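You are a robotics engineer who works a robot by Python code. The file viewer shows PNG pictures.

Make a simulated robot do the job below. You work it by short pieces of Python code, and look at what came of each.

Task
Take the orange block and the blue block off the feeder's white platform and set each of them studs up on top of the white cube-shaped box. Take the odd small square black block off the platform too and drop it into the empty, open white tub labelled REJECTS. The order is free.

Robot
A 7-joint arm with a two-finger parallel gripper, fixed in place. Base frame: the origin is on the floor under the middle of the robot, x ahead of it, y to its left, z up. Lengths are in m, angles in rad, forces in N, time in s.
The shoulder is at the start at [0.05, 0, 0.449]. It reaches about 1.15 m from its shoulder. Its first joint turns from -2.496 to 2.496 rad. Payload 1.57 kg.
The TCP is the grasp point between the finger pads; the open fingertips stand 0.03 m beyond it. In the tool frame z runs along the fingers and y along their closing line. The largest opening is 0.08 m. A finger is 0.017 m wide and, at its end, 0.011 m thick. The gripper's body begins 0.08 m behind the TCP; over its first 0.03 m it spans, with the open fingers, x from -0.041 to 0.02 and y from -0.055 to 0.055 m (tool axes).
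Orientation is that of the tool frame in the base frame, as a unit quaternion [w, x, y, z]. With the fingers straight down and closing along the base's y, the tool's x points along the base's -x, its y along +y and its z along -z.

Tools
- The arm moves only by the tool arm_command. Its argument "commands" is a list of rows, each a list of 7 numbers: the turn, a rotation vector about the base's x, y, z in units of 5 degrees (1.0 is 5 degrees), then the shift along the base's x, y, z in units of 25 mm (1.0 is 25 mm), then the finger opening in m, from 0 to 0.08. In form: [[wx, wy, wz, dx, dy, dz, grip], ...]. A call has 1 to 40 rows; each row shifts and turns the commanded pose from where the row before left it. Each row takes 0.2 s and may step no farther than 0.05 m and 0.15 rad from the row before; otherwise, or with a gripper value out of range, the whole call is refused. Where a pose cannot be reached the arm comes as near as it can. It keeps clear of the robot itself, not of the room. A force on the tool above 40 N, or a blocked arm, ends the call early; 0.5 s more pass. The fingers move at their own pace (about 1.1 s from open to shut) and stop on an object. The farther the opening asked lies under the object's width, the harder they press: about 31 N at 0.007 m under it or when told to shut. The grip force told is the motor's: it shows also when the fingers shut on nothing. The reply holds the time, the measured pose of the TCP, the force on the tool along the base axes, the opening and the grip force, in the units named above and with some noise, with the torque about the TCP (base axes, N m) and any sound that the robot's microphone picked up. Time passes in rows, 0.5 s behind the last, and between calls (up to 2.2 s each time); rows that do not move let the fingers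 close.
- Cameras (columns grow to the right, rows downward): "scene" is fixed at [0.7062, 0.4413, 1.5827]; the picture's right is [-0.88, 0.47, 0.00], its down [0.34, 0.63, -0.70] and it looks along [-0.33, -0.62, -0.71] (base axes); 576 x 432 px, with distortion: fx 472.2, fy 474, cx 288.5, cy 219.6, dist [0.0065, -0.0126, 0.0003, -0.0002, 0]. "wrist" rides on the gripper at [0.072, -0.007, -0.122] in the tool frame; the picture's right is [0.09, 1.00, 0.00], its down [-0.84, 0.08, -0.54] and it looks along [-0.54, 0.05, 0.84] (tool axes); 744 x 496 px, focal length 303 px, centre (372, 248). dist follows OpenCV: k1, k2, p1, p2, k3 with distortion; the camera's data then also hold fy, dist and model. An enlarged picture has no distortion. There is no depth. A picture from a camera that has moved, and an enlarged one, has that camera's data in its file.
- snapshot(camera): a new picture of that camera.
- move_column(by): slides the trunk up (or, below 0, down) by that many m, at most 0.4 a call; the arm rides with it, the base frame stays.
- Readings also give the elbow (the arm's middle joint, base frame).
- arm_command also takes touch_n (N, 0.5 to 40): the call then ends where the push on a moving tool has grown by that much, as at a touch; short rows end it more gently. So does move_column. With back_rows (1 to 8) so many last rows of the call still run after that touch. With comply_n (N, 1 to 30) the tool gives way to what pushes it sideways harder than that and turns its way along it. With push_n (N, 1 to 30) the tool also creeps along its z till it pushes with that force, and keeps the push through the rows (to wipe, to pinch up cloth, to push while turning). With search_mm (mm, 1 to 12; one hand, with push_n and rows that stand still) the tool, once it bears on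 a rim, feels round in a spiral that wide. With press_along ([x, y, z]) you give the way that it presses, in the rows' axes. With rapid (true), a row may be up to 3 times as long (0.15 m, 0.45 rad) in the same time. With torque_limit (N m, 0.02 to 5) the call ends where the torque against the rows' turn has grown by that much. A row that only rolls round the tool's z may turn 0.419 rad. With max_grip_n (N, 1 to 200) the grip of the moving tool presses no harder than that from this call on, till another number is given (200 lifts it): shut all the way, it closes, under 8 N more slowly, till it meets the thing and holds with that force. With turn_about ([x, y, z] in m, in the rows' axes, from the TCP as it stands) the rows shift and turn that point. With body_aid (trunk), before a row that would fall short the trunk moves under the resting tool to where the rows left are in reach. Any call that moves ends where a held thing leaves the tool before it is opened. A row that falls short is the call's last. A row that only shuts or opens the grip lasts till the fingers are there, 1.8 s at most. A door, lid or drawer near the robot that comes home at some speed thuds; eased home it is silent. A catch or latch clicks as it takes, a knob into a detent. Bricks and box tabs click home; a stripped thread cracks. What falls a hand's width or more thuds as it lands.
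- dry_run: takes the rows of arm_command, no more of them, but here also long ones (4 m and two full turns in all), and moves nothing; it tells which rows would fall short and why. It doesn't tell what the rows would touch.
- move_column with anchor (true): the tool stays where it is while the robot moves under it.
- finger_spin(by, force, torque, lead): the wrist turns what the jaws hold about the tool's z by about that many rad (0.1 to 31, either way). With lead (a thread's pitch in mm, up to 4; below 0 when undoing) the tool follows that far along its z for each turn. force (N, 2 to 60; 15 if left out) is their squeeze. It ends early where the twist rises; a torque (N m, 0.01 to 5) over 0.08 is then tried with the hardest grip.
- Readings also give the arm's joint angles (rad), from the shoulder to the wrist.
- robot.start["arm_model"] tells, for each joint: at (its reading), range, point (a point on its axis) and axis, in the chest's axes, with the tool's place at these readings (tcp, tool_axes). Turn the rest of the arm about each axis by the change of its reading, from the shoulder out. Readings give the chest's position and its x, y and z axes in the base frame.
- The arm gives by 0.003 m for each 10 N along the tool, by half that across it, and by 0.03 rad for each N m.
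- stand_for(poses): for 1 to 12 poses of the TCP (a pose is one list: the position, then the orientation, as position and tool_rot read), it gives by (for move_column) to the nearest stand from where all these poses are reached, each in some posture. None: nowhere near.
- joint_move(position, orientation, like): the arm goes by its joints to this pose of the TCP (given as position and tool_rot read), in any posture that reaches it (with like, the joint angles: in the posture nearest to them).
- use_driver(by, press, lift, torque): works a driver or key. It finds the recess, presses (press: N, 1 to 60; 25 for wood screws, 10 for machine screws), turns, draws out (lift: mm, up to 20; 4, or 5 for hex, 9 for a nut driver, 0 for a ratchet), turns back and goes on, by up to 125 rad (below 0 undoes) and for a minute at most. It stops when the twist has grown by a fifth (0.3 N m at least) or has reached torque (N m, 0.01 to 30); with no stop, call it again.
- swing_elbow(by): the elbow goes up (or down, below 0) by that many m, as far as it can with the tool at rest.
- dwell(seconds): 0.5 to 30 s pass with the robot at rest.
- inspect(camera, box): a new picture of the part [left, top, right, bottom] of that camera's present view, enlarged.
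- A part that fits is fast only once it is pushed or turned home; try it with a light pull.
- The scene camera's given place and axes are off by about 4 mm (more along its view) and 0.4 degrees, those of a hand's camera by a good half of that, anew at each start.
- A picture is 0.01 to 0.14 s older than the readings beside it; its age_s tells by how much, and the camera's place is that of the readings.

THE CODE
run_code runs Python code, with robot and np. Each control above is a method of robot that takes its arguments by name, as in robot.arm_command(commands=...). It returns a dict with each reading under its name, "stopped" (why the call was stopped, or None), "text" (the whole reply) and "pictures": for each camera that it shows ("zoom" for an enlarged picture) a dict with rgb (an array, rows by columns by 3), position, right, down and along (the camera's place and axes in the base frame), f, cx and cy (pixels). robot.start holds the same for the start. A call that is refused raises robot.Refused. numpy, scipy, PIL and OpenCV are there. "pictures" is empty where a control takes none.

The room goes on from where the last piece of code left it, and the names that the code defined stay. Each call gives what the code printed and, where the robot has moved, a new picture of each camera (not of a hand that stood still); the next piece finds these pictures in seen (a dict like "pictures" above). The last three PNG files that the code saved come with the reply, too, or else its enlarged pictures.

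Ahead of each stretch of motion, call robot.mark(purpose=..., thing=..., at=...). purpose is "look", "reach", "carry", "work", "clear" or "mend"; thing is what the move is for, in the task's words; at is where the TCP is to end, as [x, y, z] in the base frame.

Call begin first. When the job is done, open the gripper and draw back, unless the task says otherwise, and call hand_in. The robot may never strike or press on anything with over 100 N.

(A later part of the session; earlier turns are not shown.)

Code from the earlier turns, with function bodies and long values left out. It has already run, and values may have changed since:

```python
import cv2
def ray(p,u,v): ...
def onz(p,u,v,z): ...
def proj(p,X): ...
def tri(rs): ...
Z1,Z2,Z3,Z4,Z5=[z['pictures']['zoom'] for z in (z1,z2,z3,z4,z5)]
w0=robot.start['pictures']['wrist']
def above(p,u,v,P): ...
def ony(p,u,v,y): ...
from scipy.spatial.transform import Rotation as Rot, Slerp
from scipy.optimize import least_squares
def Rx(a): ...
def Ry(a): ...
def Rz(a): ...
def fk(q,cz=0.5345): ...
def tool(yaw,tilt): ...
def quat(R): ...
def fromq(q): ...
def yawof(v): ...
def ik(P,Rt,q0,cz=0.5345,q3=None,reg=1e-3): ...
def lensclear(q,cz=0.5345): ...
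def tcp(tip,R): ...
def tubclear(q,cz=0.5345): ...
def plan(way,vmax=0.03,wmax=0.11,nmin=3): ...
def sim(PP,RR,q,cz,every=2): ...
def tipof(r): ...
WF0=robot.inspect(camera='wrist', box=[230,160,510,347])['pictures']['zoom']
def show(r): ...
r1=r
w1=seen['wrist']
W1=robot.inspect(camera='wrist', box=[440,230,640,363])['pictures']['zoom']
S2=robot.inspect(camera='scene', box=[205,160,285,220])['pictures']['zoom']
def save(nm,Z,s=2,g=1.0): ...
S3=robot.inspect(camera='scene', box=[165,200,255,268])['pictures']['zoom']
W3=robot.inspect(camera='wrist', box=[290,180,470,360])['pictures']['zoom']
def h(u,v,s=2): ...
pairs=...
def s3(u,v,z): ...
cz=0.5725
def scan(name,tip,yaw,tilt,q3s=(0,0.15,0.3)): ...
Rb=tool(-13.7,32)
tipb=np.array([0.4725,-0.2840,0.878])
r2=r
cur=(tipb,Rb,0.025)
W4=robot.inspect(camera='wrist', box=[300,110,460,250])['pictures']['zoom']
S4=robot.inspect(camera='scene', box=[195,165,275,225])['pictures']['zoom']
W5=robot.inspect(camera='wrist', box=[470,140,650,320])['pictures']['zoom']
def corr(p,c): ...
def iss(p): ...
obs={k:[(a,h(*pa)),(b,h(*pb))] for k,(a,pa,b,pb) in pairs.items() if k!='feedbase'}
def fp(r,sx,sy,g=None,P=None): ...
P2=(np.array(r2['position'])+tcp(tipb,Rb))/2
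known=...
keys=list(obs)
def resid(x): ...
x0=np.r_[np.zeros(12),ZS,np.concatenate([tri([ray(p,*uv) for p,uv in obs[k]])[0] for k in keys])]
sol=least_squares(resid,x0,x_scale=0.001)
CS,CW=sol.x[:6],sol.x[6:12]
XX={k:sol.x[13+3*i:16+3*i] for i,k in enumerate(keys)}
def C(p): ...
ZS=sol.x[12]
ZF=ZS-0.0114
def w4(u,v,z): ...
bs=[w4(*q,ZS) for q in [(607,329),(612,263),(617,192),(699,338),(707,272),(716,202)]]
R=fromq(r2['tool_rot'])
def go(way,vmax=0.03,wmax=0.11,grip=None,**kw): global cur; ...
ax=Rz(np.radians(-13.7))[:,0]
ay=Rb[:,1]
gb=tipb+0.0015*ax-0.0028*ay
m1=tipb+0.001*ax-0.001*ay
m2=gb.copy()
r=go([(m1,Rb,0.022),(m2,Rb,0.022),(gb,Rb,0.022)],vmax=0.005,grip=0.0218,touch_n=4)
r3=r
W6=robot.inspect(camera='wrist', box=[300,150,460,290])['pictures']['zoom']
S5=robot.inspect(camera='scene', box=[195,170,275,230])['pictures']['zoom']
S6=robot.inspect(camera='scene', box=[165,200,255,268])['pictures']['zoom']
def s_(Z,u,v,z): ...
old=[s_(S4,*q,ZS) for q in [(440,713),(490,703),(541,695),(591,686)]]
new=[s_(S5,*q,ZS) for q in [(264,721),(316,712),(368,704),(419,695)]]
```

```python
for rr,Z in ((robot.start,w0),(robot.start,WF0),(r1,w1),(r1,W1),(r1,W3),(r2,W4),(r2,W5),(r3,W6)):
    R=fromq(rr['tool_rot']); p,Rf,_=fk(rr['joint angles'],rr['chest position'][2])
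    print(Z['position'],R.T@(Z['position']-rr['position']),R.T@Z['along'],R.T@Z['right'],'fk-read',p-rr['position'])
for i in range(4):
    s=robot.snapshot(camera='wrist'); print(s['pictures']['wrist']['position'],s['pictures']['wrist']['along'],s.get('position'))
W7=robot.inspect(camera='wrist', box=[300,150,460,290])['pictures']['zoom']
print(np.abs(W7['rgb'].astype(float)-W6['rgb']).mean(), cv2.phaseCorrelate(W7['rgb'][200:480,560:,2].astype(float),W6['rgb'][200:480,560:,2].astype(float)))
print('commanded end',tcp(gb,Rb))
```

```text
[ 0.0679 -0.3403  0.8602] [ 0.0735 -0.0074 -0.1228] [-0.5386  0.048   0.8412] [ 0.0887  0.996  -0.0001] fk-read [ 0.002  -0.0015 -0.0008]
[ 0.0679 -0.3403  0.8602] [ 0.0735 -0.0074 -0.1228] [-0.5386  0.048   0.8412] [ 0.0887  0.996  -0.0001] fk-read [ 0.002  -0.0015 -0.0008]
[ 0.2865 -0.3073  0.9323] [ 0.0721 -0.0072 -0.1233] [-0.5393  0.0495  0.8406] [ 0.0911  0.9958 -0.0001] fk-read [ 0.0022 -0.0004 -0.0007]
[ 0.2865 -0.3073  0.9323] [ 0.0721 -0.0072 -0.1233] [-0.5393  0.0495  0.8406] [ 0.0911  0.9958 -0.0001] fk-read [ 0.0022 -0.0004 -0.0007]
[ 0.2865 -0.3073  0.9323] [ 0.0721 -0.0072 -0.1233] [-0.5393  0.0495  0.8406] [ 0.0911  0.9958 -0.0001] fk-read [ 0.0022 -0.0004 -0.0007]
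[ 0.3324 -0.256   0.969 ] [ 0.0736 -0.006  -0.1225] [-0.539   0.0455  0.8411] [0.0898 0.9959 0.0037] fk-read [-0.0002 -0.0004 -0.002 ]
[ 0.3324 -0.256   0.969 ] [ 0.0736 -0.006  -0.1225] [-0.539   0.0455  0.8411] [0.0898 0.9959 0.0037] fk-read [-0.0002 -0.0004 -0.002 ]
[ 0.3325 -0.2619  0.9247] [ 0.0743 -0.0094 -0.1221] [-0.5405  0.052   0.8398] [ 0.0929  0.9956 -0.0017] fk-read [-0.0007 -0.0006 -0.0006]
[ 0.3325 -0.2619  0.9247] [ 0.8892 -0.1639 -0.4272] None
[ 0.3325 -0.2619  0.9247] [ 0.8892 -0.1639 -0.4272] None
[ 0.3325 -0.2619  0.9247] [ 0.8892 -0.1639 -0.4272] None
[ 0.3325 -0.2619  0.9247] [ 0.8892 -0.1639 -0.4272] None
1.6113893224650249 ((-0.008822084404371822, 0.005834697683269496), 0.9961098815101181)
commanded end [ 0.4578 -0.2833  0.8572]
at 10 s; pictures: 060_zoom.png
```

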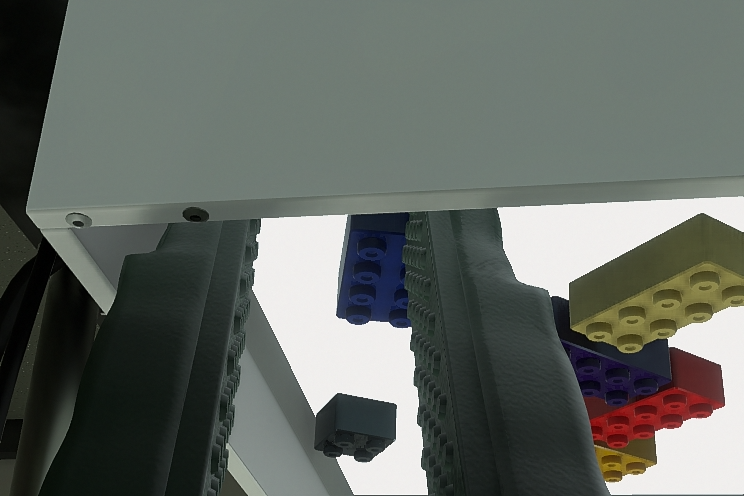

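```python
al=np.array([-0.5393,0.0488,0.8407]); al/=np.linalg.norm(al); ri=np.array([0.0902,0.9959,0]); ri-=al*(ri@al); ri/=np.linalg.norm(ri); dn=np.cross(al,ri)
MA=np.c_[ri,dn,al]; MP=np.array([0.0723,-0.007,-0.1222])
def toolpose(r,Z):
    R1=fromq(r['tool_rot']); R2=np.c_[Z['right'],Z['down'],Z['along']]@MA.T
    R=Rot.from_matrix([R1,R2]).mean().as_matrix()
    pf=fk(r['joint angles'],0.5723 if r['chest position'][2]>0.55 else 0.5345)[0]
    return (np.array(r['position'])+(Z['position']-R@MP)+pf)/3,R
def mount(Z,P,R):
    q=dict(Z); q['position']=P+R@MP; q['right'],q['down'],q['along']=(R@MA).T; return q
poses=[(robot.start,w0),(r1,w1),(r2,W4),(r3,W6)]; TPs=[toolpose(*a) for a in poses]
def pidx(Z): return int(np.argmin([np.linalg.norm(Z['position']-a[1]['position']) for a in poses]))
for k,q in {'t1':(1197,668),'t4':(1410,567),'t5':(1260,693),'t8':(1470,597),'r8':(1402,824),'y7':(1227,957),'y8':(1270,940),'s1':(157,441),'s2':(391,431)}.items(): obs[k].append((W6,h(*q)))
for k,q in {'o1':(509,290),'o4':(710,284),'o5':(491,326),'o8':(685,319),'rim_in':(611,776),'box':(978,799),'box2':(760,914)}.items(): obs[k].append((W5,h(*q)))
obs['box3']=[(W5,h(387,904)),(Z4,(97,132))]; obs['box4']=[(W5,h(514,789)),(Z4,(316,61))]
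obs['b1']=[(W6,h(743,505)),(S6,h(752,199))]; obs['b4']=[(W6,h(716,637)),(S6,h(611,222))]
keys=list(obs)
kn=[(2,1,-1,W4,h(501,575)),(2,1,1,W4,h(858,608)),(2,-1,-1,S4,h(394,441)),(3,-1,-1,S5,h(405,567)),
(1,1,-1,W3,h(533,60)),(1,1,1,W3,h(851,89)),(1,1,-1,S2,h(548,470)),(1,-1,-1,S2,h(455,453)),
(0,1,-1,WF0,(171,71)),(0,1,1,WF0,(573,108)),(0,-1,-1,WF0,(174,146)),(0,-1,1,WF0,(558,181))]
def resid(x):
    cs,cw=x[:6],x[6:12]; e=[x[:3]/[0.004,0.004,0.006],x[3:6]/0.007,x[6:9]/0.0025,x[9:12]/0.004,[x[13]/0.0007,x[14]/0.001]]
    dp=x[15:39].reshape(4,6); e+= [(dp[:,:3]/0.0006).ravel(),(dp[:,3:]/0.0015).ravel()]
    tp=[(P+d[:3],Rot.from_rotvec(d[3:]).as_matrix()@R) for (P,R),d in zip(TPs,dp)]
    cache={}
    def d(Pt,p,uv):
        if id(p) not in cache: cache[id(p)]=corr(p,cs) if iss(p) else corr(mount(p,*tp[pidx(p)]),cw)
        o,dd=ray(cache[id(p)],*uv); v=Pt-o; return v-dd*(v@dd)
    for i,k in enumerate(keys):
        Pt=x[39+3*i:42+3*i]
        for p,uv in obs[k]: e.append(d(Pt,p,uv)/0.00025)
        if k[0] in 'otryb' and k[1].isdigit(): e.append([(Pt[2]-x[12])/0.0001])
    for j,sx,sy,p,uv in kn:
        Pt=tp[j][0]+tp[j][1]@[sx*0.0083,sy*(poses[j][0]['finger_gap']/2+0.0008+x[14]),0.03+x[13]]
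        e.append(d(Pt,p,uv)/0.0004)
    return np.concatenate(e)
x0=np.r_[np.zeros(12),ZS,np.zeros(26),np.concatenate([tri([ray(p,*uv) for p,uv in obs[k]])[0] for k in keys])]
sol=least_squares(resid,x0,x_scale=0.001,max_nfev=12); CS,CW=sol.x[:6],sol.x[6:12]; print(CS,CW,sol.x[12:15],sol.cost); print(sol.x[15:39].reshape(4,6))
print(np.linalg.norm(sol.fun[-36:].reshape(-1,3),axis=1)*0.4)
XX={k:sol.x[39+3*i:42+3*i] for i,k in enumerate(keys)}
for k in keys: print(k,XX[k])
P3=TPs[3][0]+sol.x[33:36]; print('tip now',P3+0.03*TPs[3][1][:,2])
```

```text
[ 0.0006 -0.002  -0.0019 -0.003  -0.0028 -0.0016] [ 0.0016  0.0003  0.0018 -0.0019  0.0011 -0.0013] [ 0.837   0.     -0.0002] 27.5051338703412
[[-0.     -0.     -0.      0.      0.     -0.    ]
 [ 0.0001  0.0006 -0.0007 -0.      0.001   0.0014]
 [-0.0003 -0.0006  0.0003 -0.0004 -0.0004 -0.0008]
 [ 0.0002  0.      0.0004  0.001  -0.0009 -0.0006]]
[0.2346 0.0124 0.648  0.2767 0.4546 0.0685 0.2054 0.2833 0.2014 0.4209
 0.1117 0.7059]
o1 [ 0.525  -0.1889  0.837 ]
o4 [ 0.5256 -0.1649  0.8371]
o5 [ 0.5332 -0.1891  0.837 ]
o8 [ 0.5336 -0.1652  0.8371]
t1 [ 0.517 -0.246  0.837]
t4 [ 0.4991 -0.2297  0.837 ]
t5 [ 0.5224 -0.24    0.8371]
t8 [ 0.5046 -0.2239  0.837 ]
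r1 [ 0.5693 -0.2448  0.837 ]
r8 [ 0.5565 -0.2228  0.837 ]
y1 [ 0.5846 -0.2567  0.837 ]
y2 [ 0.5782 -0.2516  0.8371]
y7 [ 0.6    -0.2383  0.837 ]
y8 [ 0.5938 -0.2333  0.837 ]
rim_in [ 0.6476 -0.144   0.8602]
box [ 0.7285 -0.0406  0.8381]
box2 [ 0.8268 -0.0488  0.8388]
b5 [ 0.4787 -0.2847  0.8371]
b6 [ 0.471  -0.2827  0.8371]
b7 [ 0.4633 -0.2807  0.837 ]
s1 [ 0.4341 -0.3095  0.8611]
s2 [ 0.4341 -0.2956  0.8611]
box3 [ 0.8181 -0.1477  0.8385]
box4 [ 0.719  -0.1391  0.8382]
b1 [ 0.4836 -0.2832  0.8371]
b4 [ 0.5073 -0.2892  0.8371]
tip now [ 0.4734 -0.2876  0.8348]
at 10 s; pictures: none, as the robot has not moved
```

```python
ZS=0.837; ZF=0.8256
cur=(np.array([gb[0],gb[1],0.8346]),Rb,0.022)
bc=(XX['b1']+XX['b4'])/2+0.004*ay
g2=bc+0.004*ax+0.0002*ay; g2[2]=0.8315
a=cur[0]+0.007*ay+[0,0,0.008]
b=g2-0.008*ax; b[2]=0.843
print(g2)
robot.mark(purpose='mend',thing='blue block',at=tcp(g2,Rb).tolist())
rows,PP,RR=plan([cur,(a,Rb,0.022),(b,Rb,0.026),(g2,Rb,0.026)],vmax=0.005)
for i,row in enumerate(rows): row[6]=0.0218 if i<2 else 0.026
r=robot.arm_command(commands=rows,touch_n=4); show(r); r4=r
cur=(g2,Rb,0.026)
W8=robot.inspect(camera='wrist', box=[300,150,460,290])['pictures']['zoom']
S8=robot.inspect(camera='scene', box=[185,180,265,240])['pictures']['zoom']
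save('w4.png',W8,2,0.7); save('s4.png',S8,2,0.7)
```

```text
[ 0.5004 -0.283   0.8315]
t: 13.2
position: [0.4859, -0.2802, 0.8578]
tool_rot: [0.273, 0.114, 0.955, -0.032]
force: [-0.6, -0.5, 0.0]
ft_torque: [0.0, 0.01, 0.0]
finger_gap: 0.0265
grasp_force: 0.1
joint angles: [0.508, 0.01, 0.122, 0.346, -0.07, 0.396, -0.335]
elbow: [0.145, -0.1302, 1.0796]
joints allow a turn about the tool's z of: [3.84, -3.142]
trunk travel left (down, up): [-0.207, 0.003]
chest position: [0.0008, -0.0007, 0.5719]
chest axes: [[1.0, 0.0, -0.0005], [0.0, 1.0, 0.0001], [0.0005, -0.0001, 1.0]]
stops so far: 1, the hardest at 44 N
tip [ 0.5013 -0.2839  0.8323] z [ 0.5138 -0.1233 -0.849 ] y [0.2351 0.972  0.0011]
lens 0.156 tub 0.150
at 13 s; pictures: scene, wrist, w4.png, s4.png
```

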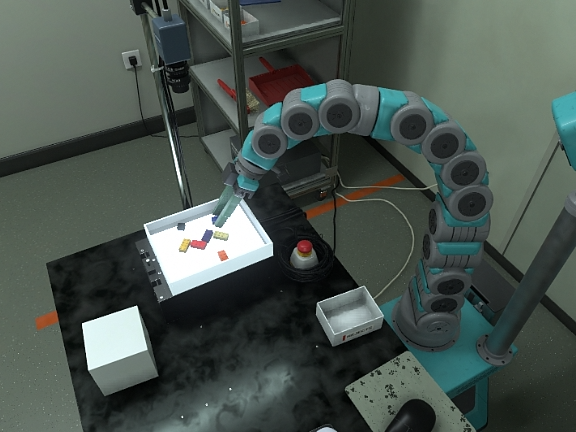

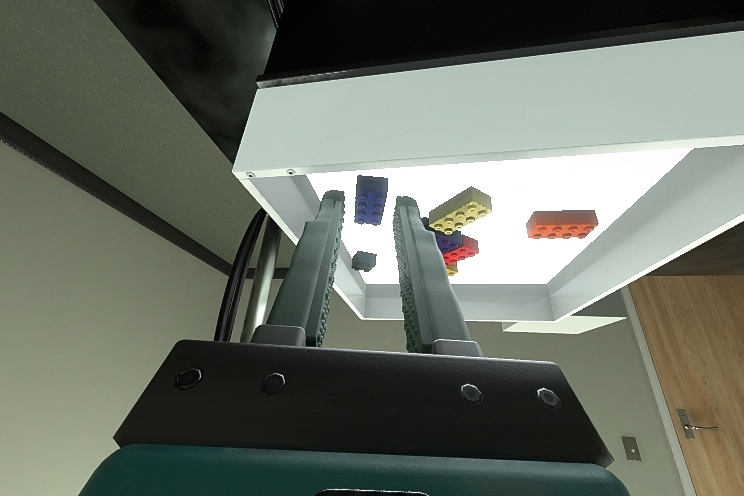

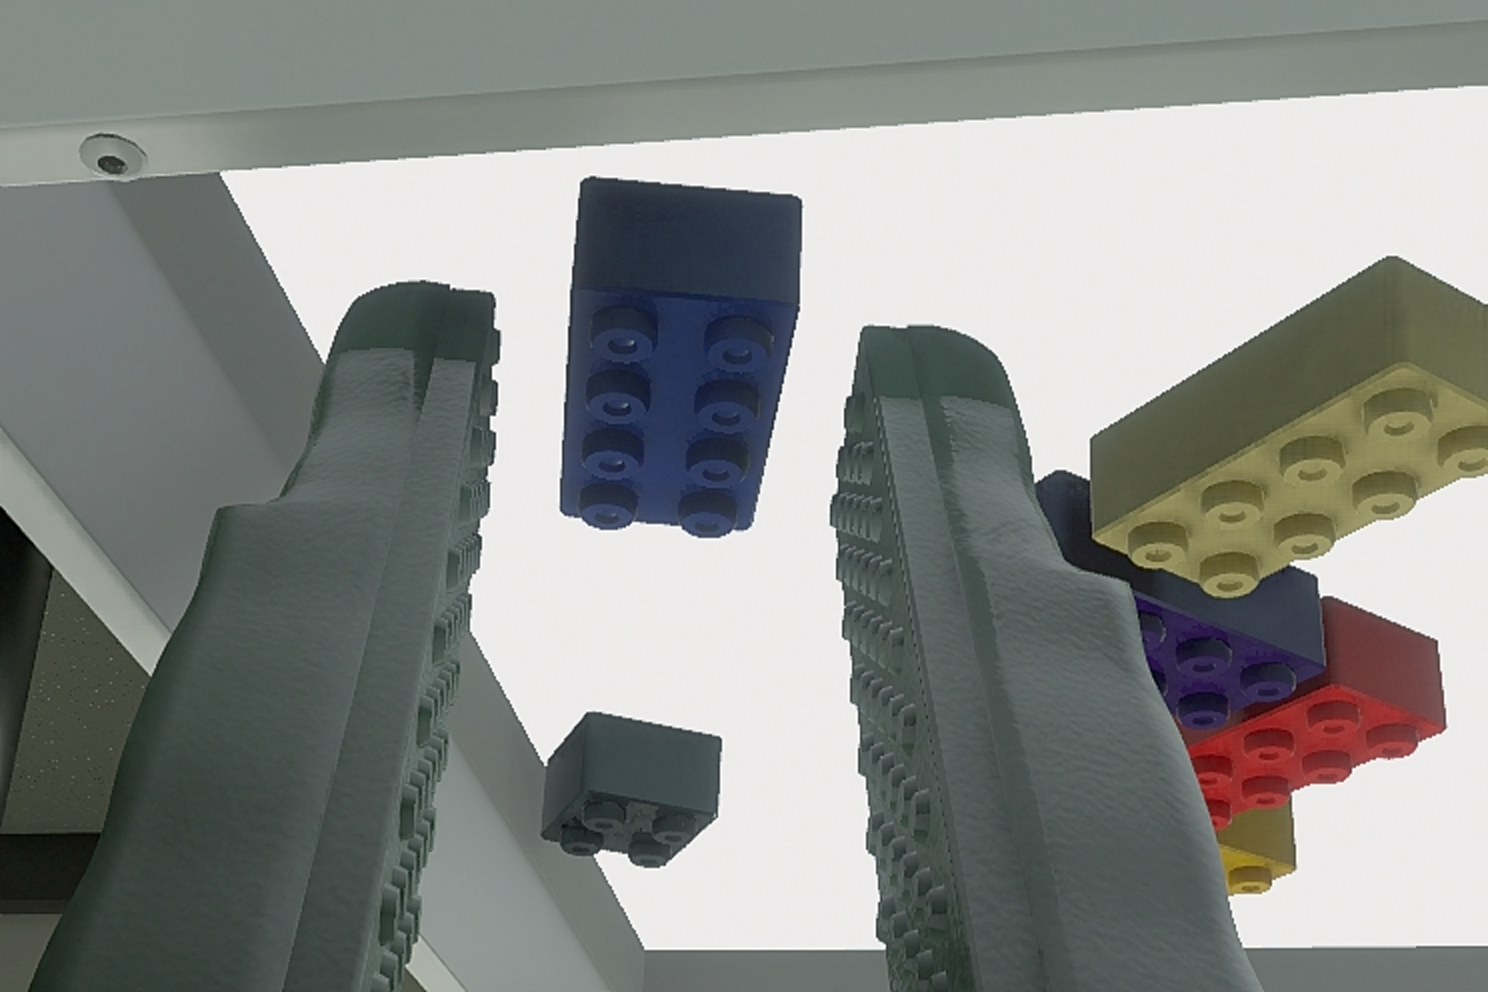

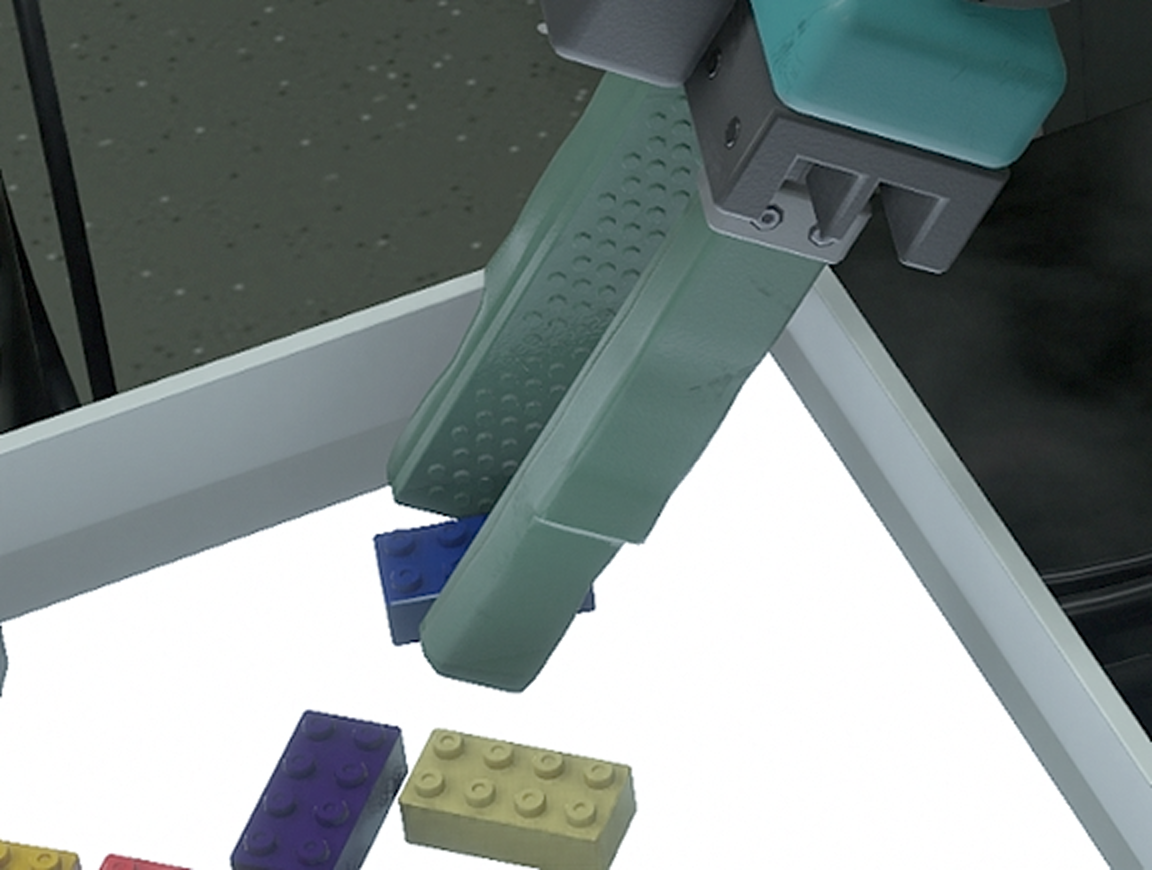

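```python
robot.mark(purpose='reach',thing='blue block',at=tcp(g2,Rb).tolist())
r=robot.arm_command(commands=[[0,0,0,0,0,0,0.0]],max_grip_n=20); show(r); r5=r
cur=(g2,Rb,0.0)
Rp=tool(-7,32); pb1=np.array([0.759,-0.114,0.8443])
way=[(g2+[0,0.002,0.03],Rb,0),([0.54,-0.255,0.888],tool(-13,34),0),([0.665,-0.175,0.890],tool(-10,35),0),([0.735,-0.128,0.874],tool(-8,34),0),(pb1+[0,0,0.012],Rp,0)]
rows,PP,RR=plan([cur]+way,0.028)
sim(PP,RR,r['joint angles'],cz,1); print(robot.dry_run(commands=rows)['text'])
W9=robot.inspect(camera='wrist', box=[300,150,460,290])['pictures']['zoom']
```

```text
t: 14.2
position: [0.4859, -0.2801, 0.8576]
tool_rot: [0.273, 0.114, 0.955, -0.032]
force: [-0.5, -0.2, 1.2]
mean force: [0.02, 0.13, 0.56]
ft_torque: [0.01, 0.01, 0.01]
finger_gap: 0.0153
grasp_force: 18.1
joint angles: [0.508, 0.01, 0.122, 0.347, -0.07, 0.396, -0.335]
elbow: [0.1457, -0.1266, 1.0804]
joints allow a turn about the tool's z of: [3.84, -3.142]
trunk travel left (down, up): [-0.207, 0.003]
chest position: [0.0007, -0.0007, 0.5719]
chest axes: [[1.0, 0.0, -0.0003], [0.0, 1.0, 0.0], [0.0003, 0.0, 1.0]]
stops so far: 1, the hardest at 44 N
tip [ 0.5013 -0.2838  0.8321] z [ 0.5138 -0.1233 -0.849 ] y [0.2351 0.972  0.0011]
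lens 0.157 tub 0.150
0 [ 0.5   -0.283  0.832] [ 0.51  0.01  0.12  0.35 -0.07  0.39 -0.34] e 0.0000 lens 0.158 tub 0.150
1 [ 0.5   -0.283  0.842] [ 0.5   0.01  0.12  0.34 -0.07  0.41 -0.33] e 0.0000 lens 0.150 tub 0.150
2 [ 0.5   -0.281  0.859] [ 0.5   0.01  0.12  0.32 -0.06  0.43 -0.33] e 0.0000 lens 0.139 tub 0.149
3 [ 0.512 -0.272  0.877] [ 0.47  0.02  0.1   0.3  -0.04  0.44 -0.31] e 0.0000 lens 0.123 tub 0.147
4 [ 0.537 -0.257  0.888] [ 0.44  0.03  0.09  0.29 -0.02  0.44 -0.28] e 0.0000 lens 0.106 tub 0.143
5 [ 0.559 -0.243  0.889] [ 0.41  0.04  0.07  0.28  0.    0.44 -0.25] e 0.0000 lens 0.099 tub 0.140
6 [ 0.581 -0.228  0.889] [ 0.39  0.05  0.06  0.27  0.02  0.44 -0.23] e 0.0000 lens 0.093 tub 0.135
7 [ 0.605 -0.214  0.89 ] [ 0.36  0.07  0.04  0.25  0.04  0.44 -0.2 ] e 0.0000 lens 0.086 tub 0.130
8 [ 0.628 -0.199  0.89 ] [ 0.34  0.08  0.03  0.24  0.05  0.45 -0.17] e 0.0000 lens 0.079 tub 0.124
9 [ 0.651 -0.184  0.89 ] [ 0.32  0.1   0.01  0.22  0.06  0.45 -0.15] e 0.0000 lens 0.070 tub 0.117
10 [ 0.674 -0.169  0.89 ] [ 0.3   0.12  0.    0.2   0.07  0.46 -0.12] e 0.0000 lens 0.065 tub 0.109
11 [ 0.696 -0.154  0.886] [ 0.28  0.14 -0.01  0.17  0.08  0.47 -0.1 ] e 0.0000 lens 0.069 tub 0.096
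12 [ 0.718 -0.139  0.88 ] [ 0.27  0.16 -0.02  0.15  0.09  0.49 -0.07] e 0.0000 lens 0.075 tub 0.082
13 [ 0.739 -0.125  0.872] [ 0.26  0.19 -0.03  0.12  0.09  0.5  -0.05] e 0.0000 lens 0.086 tub 0.065
14 [ 0.753 -0.118  0.862] [ 0.25  0.21 -0.03  0.1   0.09  0.52 -0.04] e 0.0000 lens 0.095 tub 0.050
15 [ 0.759 -0.114  0.856] [ 0.24  0.22 -0.04  0.09  0.09  0.53 -0.04] e 0.0000 lens 0.100 tub 0.042
every row is in reach
at 14 s; pictures: scene, wrist, 067_zoom.png
```

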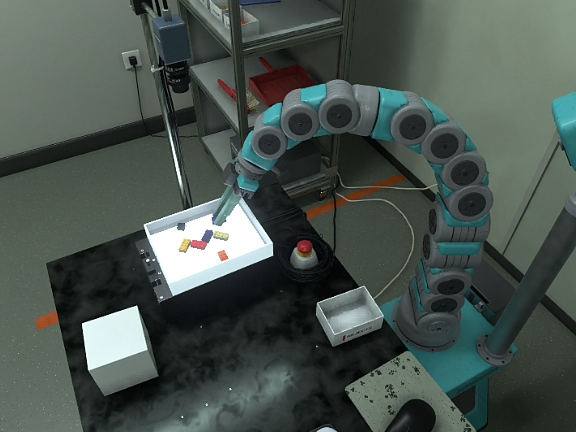

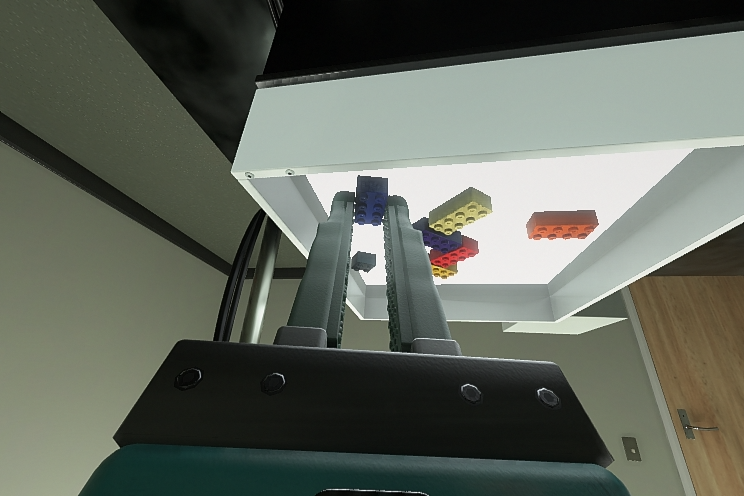

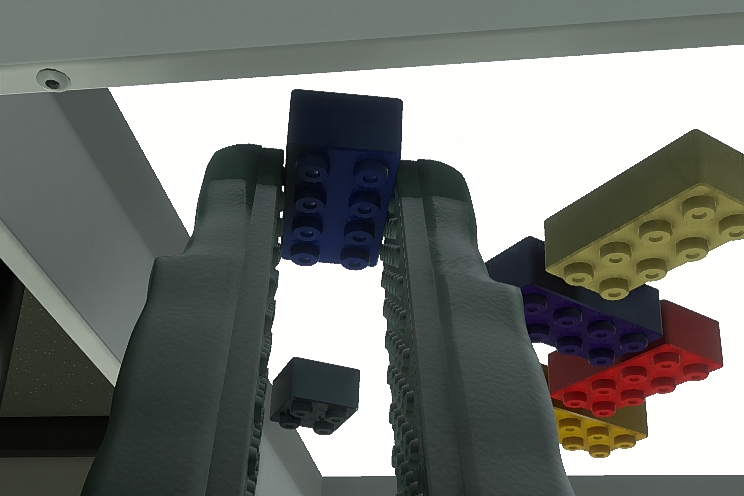

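```python
robot.mark(purpose='carry',thing='blue block',at=tcp(pb1,Rp).tolist())
r=go(way,0.028,grip=0.0); show(r); r6=r
W10=robot.inspect(camera='wrist', box=[270,110,540,290])['pictures']['zoom']
S10=robot.inspect(camera='scene', box=[70,260,210,370])['pictures']['zoom']
```

```text
t: 18.4
position: [0.7425, -0.1125, 0.8833]
tool_rot: [0.277, 0.063, 0.959, -0.018]
force: [-0.5, 0.5, 0.1]
ft_torque: [-0.01, 0.02, -0.03]
finger_gap: 0.0153
grasp_force: 17.6
joint angles: [0.265, 0.216, -0.045, 0.087, 0.106, 0.524, -0.028]
elbow: [0.3788, -0.0581, 1.0239]
joints allow a turn about the tool's z of: [2.967, -3.142]
trunk travel left (down, up): [-0.207, 0.003]
chest position: [0.0017, 0.0007, 0.5718]
chest axes: [[1.0, 0.0, -0.0022], [0.0, 1.0, -0.0004], [0.0022, 0.0004, 1.0]]
stops so far: 1, the hardest at 44 N
tip [ 0.7584 -0.1146  0.8579] z [ 0.5286 -0.0694 -0.846 ] y [0.1307 0.9914 0.0004]
lens 0.097 tub 0.044
at 18 s; pictures: scene, wrist, 070_zoom.png, 071_zoom.png
```

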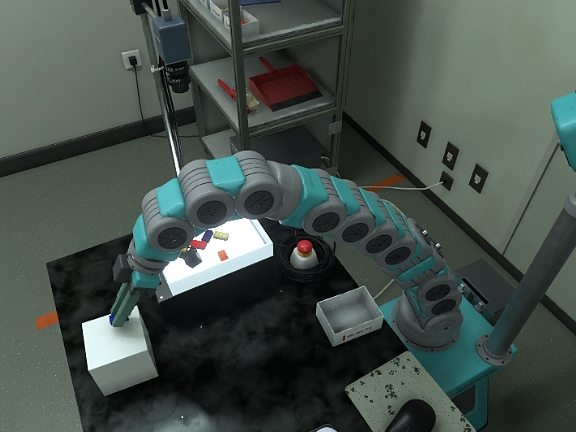

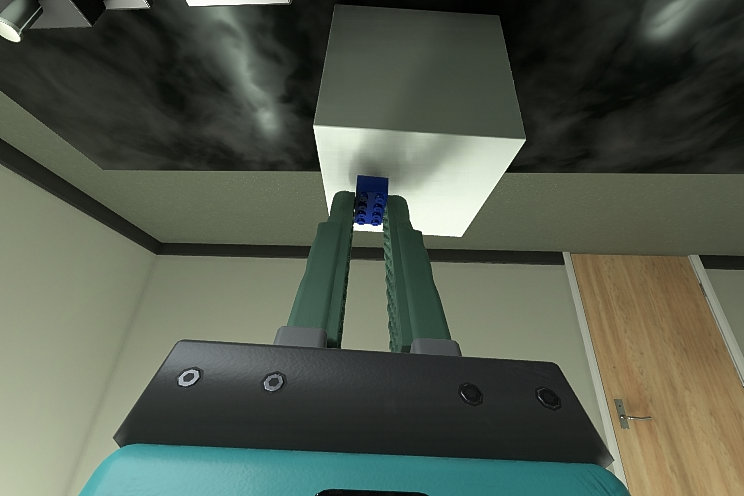

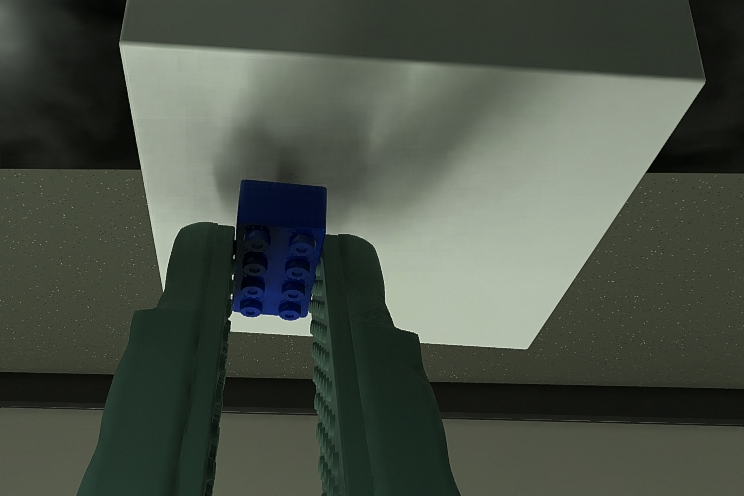

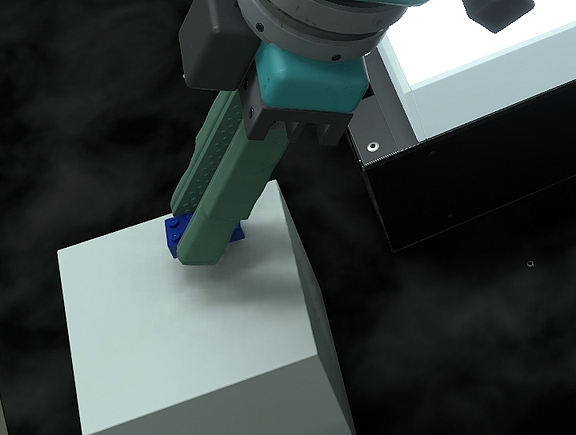

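```python
def CWc(Z,r): return corr(mount(Z,*toolpose(r,Z)),CW)
Zc=CWc(W10,r6)
print(tri([ray(Zc,120,42),ray(C(Z4),316,61)]),tri([ray(Zc,706,80),ray(C(Z4),356,236)]))
P,R=toolpose(r6,W10); print('tip',P+0.03*R[:,2])
pb1=np.array([0.7595,-0.113,0.8425])
r=go([(pb1,Rp,0)],0.002,grip=0.0,touch_n=2.5); show(r); r7=r
```

```text
(array([ 0.7191, -0.1392,  0.8387]), [np.float64(0.0007470677080002116), np.float64(0.0007470677080004272)]) (array([ 0.7284, -0.0399,  0.8388]), [np.float64(8.584512294134656e-05), np.float64(8.584512294134252e-05)])
tip [ 0.7575 -0.1147  0.8596]
t: 21.0
position: [0.7431, -0.1126, 0.8701]
tool_rot: [0.277, 0.063, 0.959, -0.018]
force: [0.8, -0.1, 0.5]
ft_torque: [-0.01, -0.01, 0.0]
finger_gap: 0.0153
grasp_force: 17.5
joint angles: [0.264, 0.208, -0.047, 0.113, 0.108, 0.499, -0.033]
elbow: [0.3761, -0.0573, 1.0264]
joints allow a turn about the tool's z of: [2.967, -2.967]
trunk travel left (down, up): [-0.207, 0.003]
chest position: [0.0017, 0.0007, 0.5718]
chest axes: [[1.0, 0.0, -0.0021], [0.0, 1.0, -0.0005], [0.0021, 0.0005, 1.0]]
stops so far: 1, the hardest at 44 N
stopped in row 9: the force on the tool changed by as much as was asked; the commanded pose now lies on the row's line, as far along as the tool got
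tip [ 0.759  -0.1147  0.8447] z [ 0.5286 -0.0694 -0.846 ] y [0.1307 0.9914 0.0004]
lens 0.107 tub 0.050
at 21 s; pictures: scene, wrist
```

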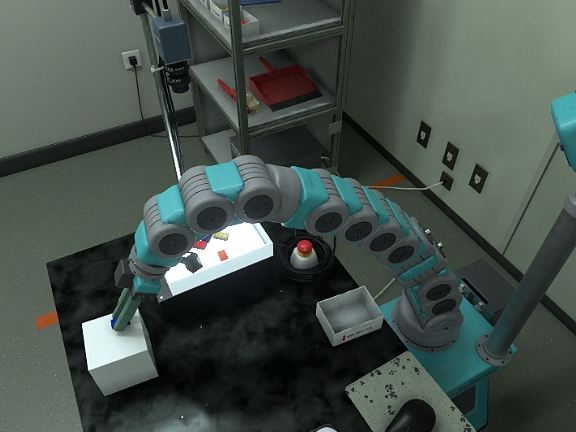

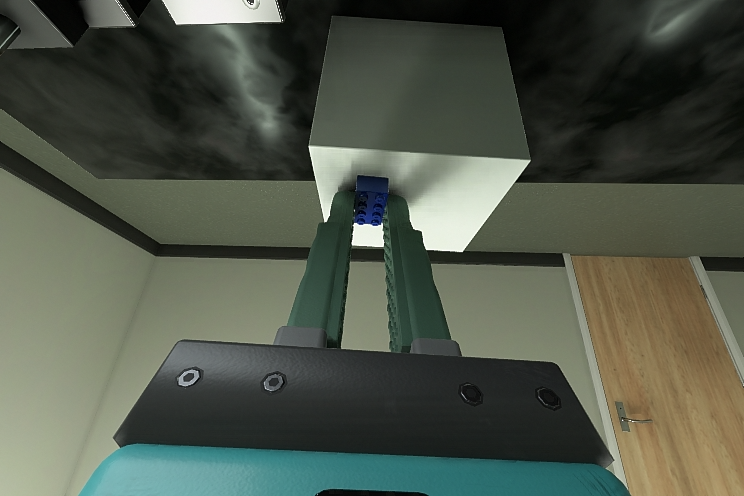

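```python
cur=(np.array([pb1[0],pb1[1],0.8447]),Rp,0.028)
robot.mark(purpose='clear',thing='blue block',at=tcp(cur[0],Rp).tolist())
r=robot.arm_command(commands=[[0,0,0,0,0,0,0.028]]); show(r); r8=r
Ro=tool(-91.2,32); oc=(XX['o1']+XX['o4']+XX['o5']+XX['o8'])/4
oax=Rz(np.radians(-91.2))[:,0]; go_=oc+0.004*oax; go_[2]=0.8315
way=[([0.746,-0.112,0.868],tool(-7,34),0.028),([0.68,-0.135,0.888],tool(-30,35),0.028),([0.58,-0.176,0.884],tool(-70,34),0.028),(go_+[0,0,0.022],Ro,0.028)]
rows,PP,RR=plan([cur]+way,0.028)
sim(PP,RR,r['joint angles'],cz,1); print(robot.dry_run(commands=rows)['text'])
W11=robot.inspect(camera='wrist', box=[300,150,460,290])['pictures']['zoom']
```

```text
t: 21.8
position: [0.7426, -0.1127, 0.8701]
tool_rot: [0.277, 0.063, 0.959, -0.019]
force: [-0.6, -0.3, -0.1]
mean force: [-0.03, -0.04, -0.04]
ft_torque: [0.01, -0.01, -0.02]
finger_gap: 0.0284
grasp_force: 0.1
joint angles: [0.264, 0.208, -0.047, 0.113, 0.108, 0.501, -0.033]
elbow: [0.3771, -0.0598, 1.026]
joints allow a turn about the tool's z of: [2.967, -2.967]
trunk travel left (down, up): [-0.207, 0.003]
chest position: [0.0017, 0.0007, 0.5718]
chest axes: [[1.0, 0.0, -0.0022], [0.0, 1.0, -0.0004], [0.0022, 0.0004, 1.0]]
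stops so far: 1, the hardest at 44 N
tip [ 0.7585 -0.1148  0.8447] z [ 0.5285 -0.0713 -0.8459] y [ 0.1313  0.9913 -0.0015]
lens 0.107 tub 0.050
0 [ 0.759 -0.113  0.845] [ 0.26  0.21 -0.05  0.11  0.11  0.5  -0.04] e 0.0000 lens 0.107 tub 0.048
1 [ 0.755 -0.112  0.854] [ 0.26  0.2  -0.05  0.11  0.11  0.5  -0.04] e 0.0000 lens 0.103 tub 0.053
2 [ 0.746 -0.112  0.868] [ 0.26  0.19 -0.04  0.12  0.11  0.49 -0.04] e 0.0000 lens 0.097 tub 0.063
3 [ 0.73  -0.115  0.877] [ 0.27  0.17 -0.05  0.14  0.1   0.49 -0.  ] e 0.0000 lens 0.098 tub 0.077
4 [ 0.712 -0.121  0.883] [ 0.29  0.15 -0.07  0.16  0.08  0.48  0.11] e 0.0000 lens 0.108 tub 0.089
5 [ 0.694 -0.129  0.887] [ 0.32  0.14 -0.1   0.17  0.05  0.48  0.25] e 0.0000 lens 0.119 tub 0.098
6 [ 0.677 -0.136  0.888] [ 0.34  0.12 -0.13  0.18  0.03  0.49  0.37] e 0.0000 lens 0.128 tub 0.104
7 [ 0.661 -0.143  0.888] [ 0.36  0.12 -0.14  0.19  0.01  0.49  0.47] e 0.0000 lens 0.132 tub 0.109
8 [ 0.646 -0.15   0.888] [ 0.38  0.11 -0.16  0.19 -0.    0.5   0.56] e 0.0000 lens 0.136 tub 0.112
9 [ 0.631 -0.158  0.887] [ 0.4   0.11 -0.18  0.19 -0.02  0.52  0.66] e 0.0000 lens 0.138 tub 0.113
10 [ 0.616 -0.165  0.886] [ 0.42  0.1  -0.19  0.19 -0.03  0.53  0.75] e 0.0000 lens 0.139 tub 0.114
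11 [ 0.601 -0.17   0.886] [ 0.44  0.1  -0.21  0.18 -0.05  0.55  0.83] e 0.0000 lens 0.140 tub 0.114
12 [ 0.587 -0.175  0.885] [ 0.45  0.1  -0.22  0.17 -0.06  0.58  0.92] e 0.0000 lens 0.142 tub 0.112
13 [ 0.572 -0.177  0.882] [ 0.47  0.11 -0.23  0.17 -0.07  0.6   1.01] e 0.0000 lens 0.144 tub 0.111
14 [ 0.558 -0.179  0.875] [ 0.48  0.1  -0.24  0.17 -0.07  0.61  1.09] e 0.0000 lens 0.147 tub 0.110
15 [ 0.543 -0.18   0.865] [ 0.49  0.1  -0.24  0.17 -0.07  0.62  1.18] e 0.0000 lens 0.150 tub 0.110
16 [ 0.534 -0.181  0.857] [ 0.49  0.1  -0.25  0.18 -0.07  0.63  1.24] e 0.0000 lens 0.152 tub 0.111
17 [ 0.529 -0.181  0.854] [ 0.5   0.1  -0.25  0.18 -0.06  0.64  1.27] e 0.0000 lens 0.154 tub 0.111
every row is in reach
at 22 s; pictures: scene, wrist, 077_zoom.png
```

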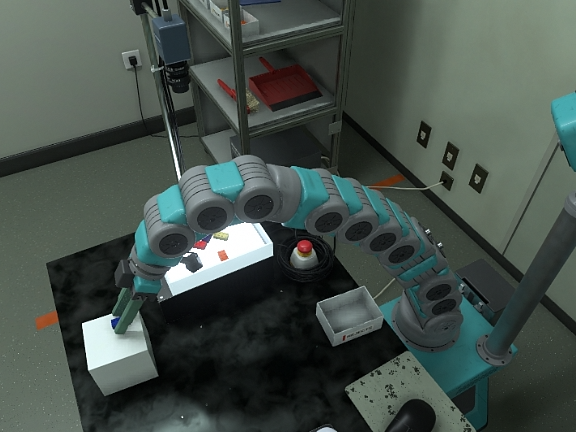

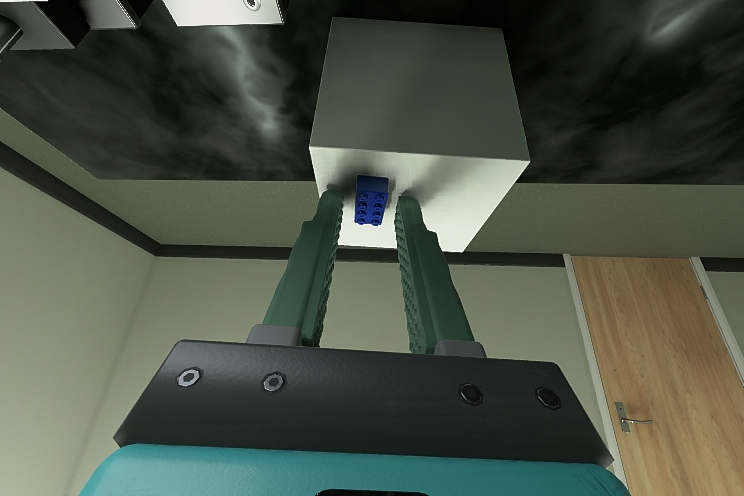

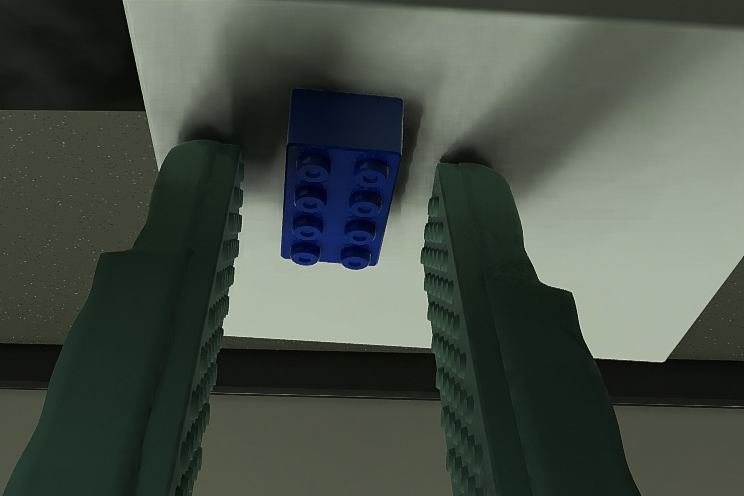

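```python
robot.mark(purpose='reach',thing='orange block',at=tcp(go_,Ro).tolist())
r=go(way,0.028,grip=0.028); show(r); r9=r
W12=robot.inspect(camera='wrist', box=[270,130,480,270])['pictures']['zoom']
S12=robot.inspect(camera='scene', box=[165,205,265,280])['pictures']['zoom']
save('w4.png',W12,2,0.7); save('s4.png',S12,2,0.7)
```

```text
t: 25.5
position: [0.5286, -0.1655, 0.8792]
tool_rot: [0.193, 0.689, 0.671, -0.197]
force: [0.4, -0.4, 0.9]
ft_torque: [0.04, -0.02, -0.02]
finger_gap: 0.0284
grasp_force: 0.0
joint angles: [0.518, 0.099, -0.258, 0.18, -0.044, 0.635, 1.272]
elbow: [0.3035, 0.0316, 1.0528]
joints allow a turn about the tool's z of: [1.745, -4.363]
trunk travel left (down, up): [-0.207, 0.003]
chest position: [0.0013, 0.0009, 0.5718]
chest axes: [[1.0, 0.0, -0.0015], [0.0, 1.0, -0.0008], [0.0015, 0.0008, 1.0]]
stops so far: 1, the hardest at 44 N
tip [ 0.5282 -0.1814  0.8538] z [-0.0124 -0.5298 -0.848 ] y [ 0.9997 -0.026   0.0016]
lens 0.151 tub 0.112
at 26 s; pictures: scene, wrist, w4.png, s4.png
```

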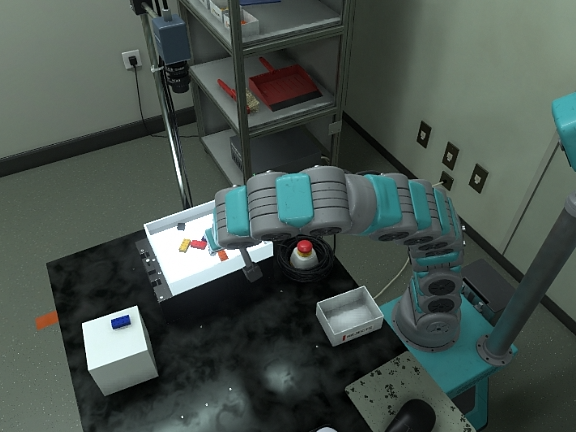

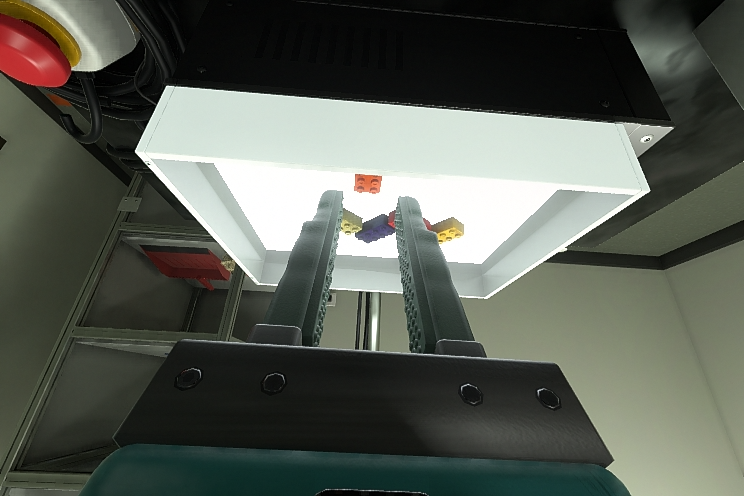

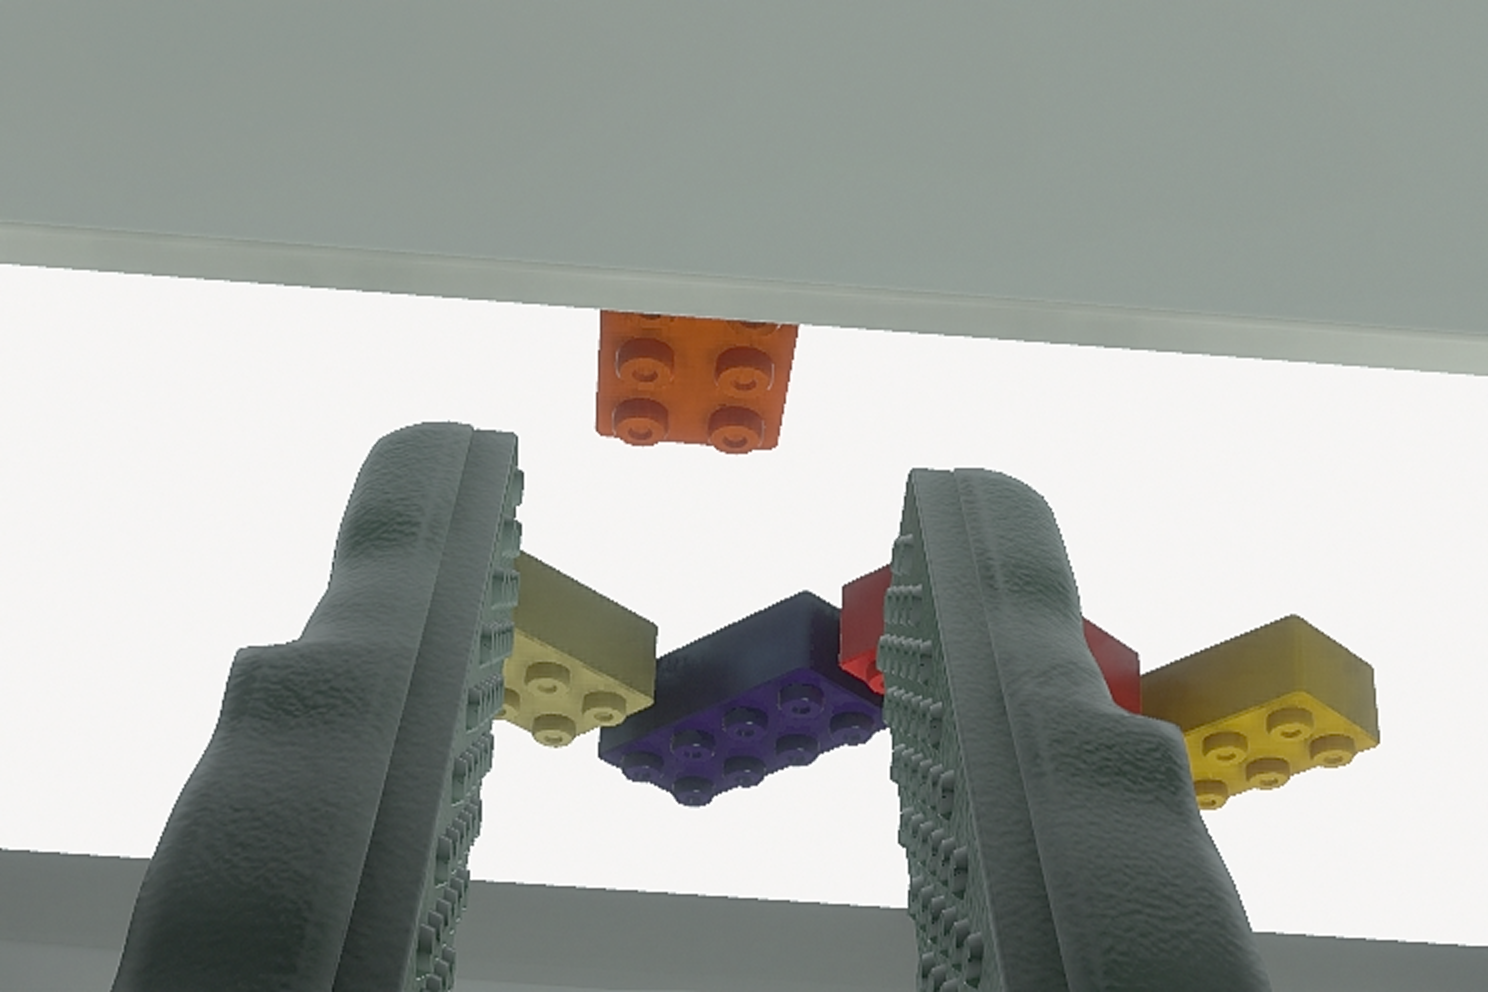

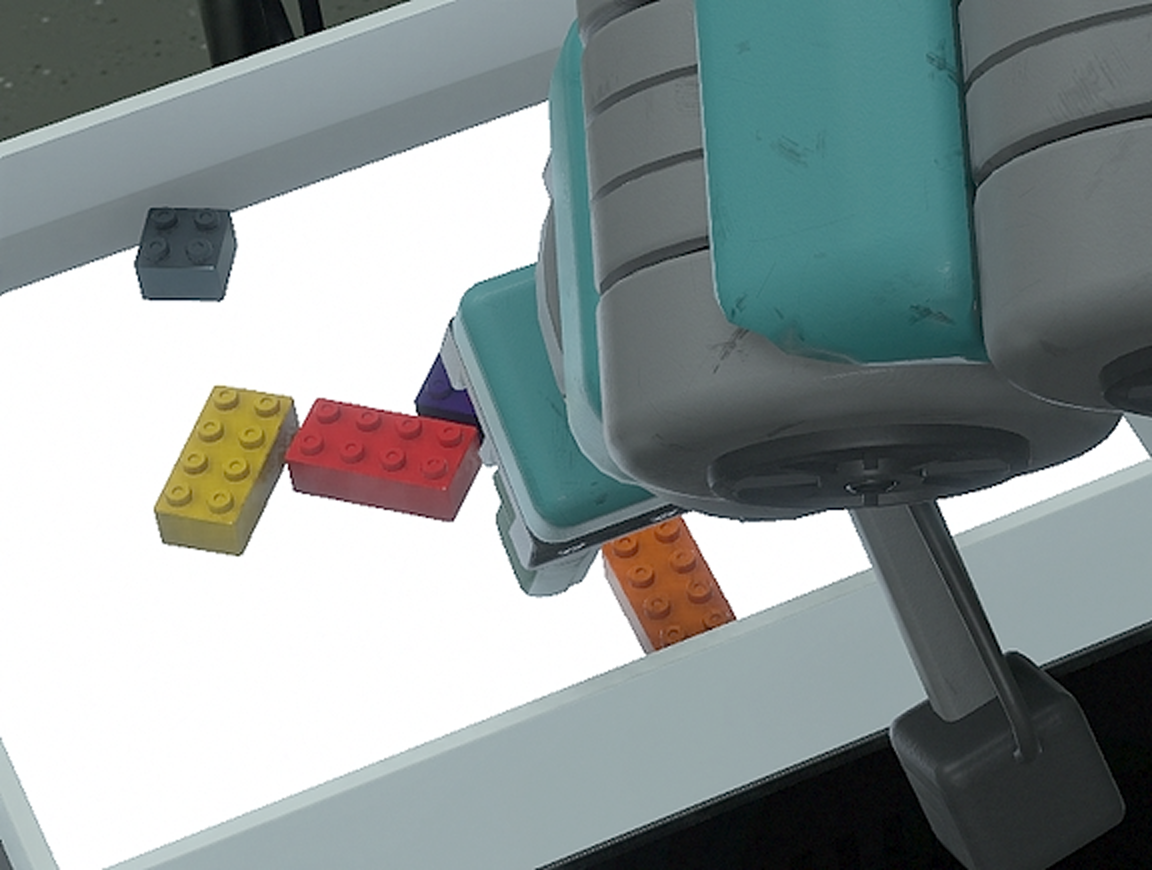

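```python
Zc=CWc(W12,r9); P,R=toolpose(r9,W12); tn=P+0.03*R[:,2]
st=[onz(Zc,*h(*q),ZS) for q in [(640,430),(644,373),(736,438),(745,381)]]
ocw=np.mean(st,0)-0.008*oax
print(tn,ocw,oc, 'wall',onz(Zc,*h(700,317),0.8605))
d=ocw+0.004*oax-tn; d[2]=0; print(d)
assert np.linalg.norm(d)<0.004
g3=cur[0]+0.8*d; g3[2]=0.8312
r=go([(g3,Ro,0.028)],0.005,grip=0.028,touch_n=4); show(r); r10=r
W13=robot.inspect(camera='wrist', box=[270,150,480,290])['pictures']['zoom']
S13=robot.inspect(camera='scene', box=[165,205,265,280])['pictures']['zoom']
```

```text
[ 0.5276 -0.1822  0.8542] [ 0.5258 -0.1791  0.837 ] [ 0.5294 -0.177   0.837 ] wall [ 0.5258 -0.1463  0.8605]
[-0.0018 -0.001   0.    ]
t: 27.2
position: [0.5268, -0.1664, 0.8569]
tool_rot: [0.194, 0.688, 0.671, -0.199]
force: [-0.2, -0.4, 4.1]
ft_torque: [-0.04, 0.04, -0.01]
finger_gap: 0.0284
grasp_force: 0.1
joint angles: [0.503, 0.091, -0.267, 0.211, -0.026, 0.604, 1.286]
elbow: [0.2997, 0.0375, 1.0459]
joints allow a turn about the tool's z of: [1.745, -4.538]
trunk travel left (down, up): [-0.207, 0.003]
chest position: [0.0012, 0.001, 0.5719]
chest axes: [[1.0, 0.0, -0.0012], [0.0, 1.0, -0.001], [0.0012, 0.001, 1.0]]
stops so far: 1, the hardest at 44 N
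tip [ 0.5264 -0.1824  0.8315] z [-0.0135 -0.5336 -0.8457] y [ 0.9997 -0.025  -0.0001]
lens 0.166 tub 0.117
at 27 s; pictures: scene, wrist, 084_zoom.png, 085_zoom.png
```

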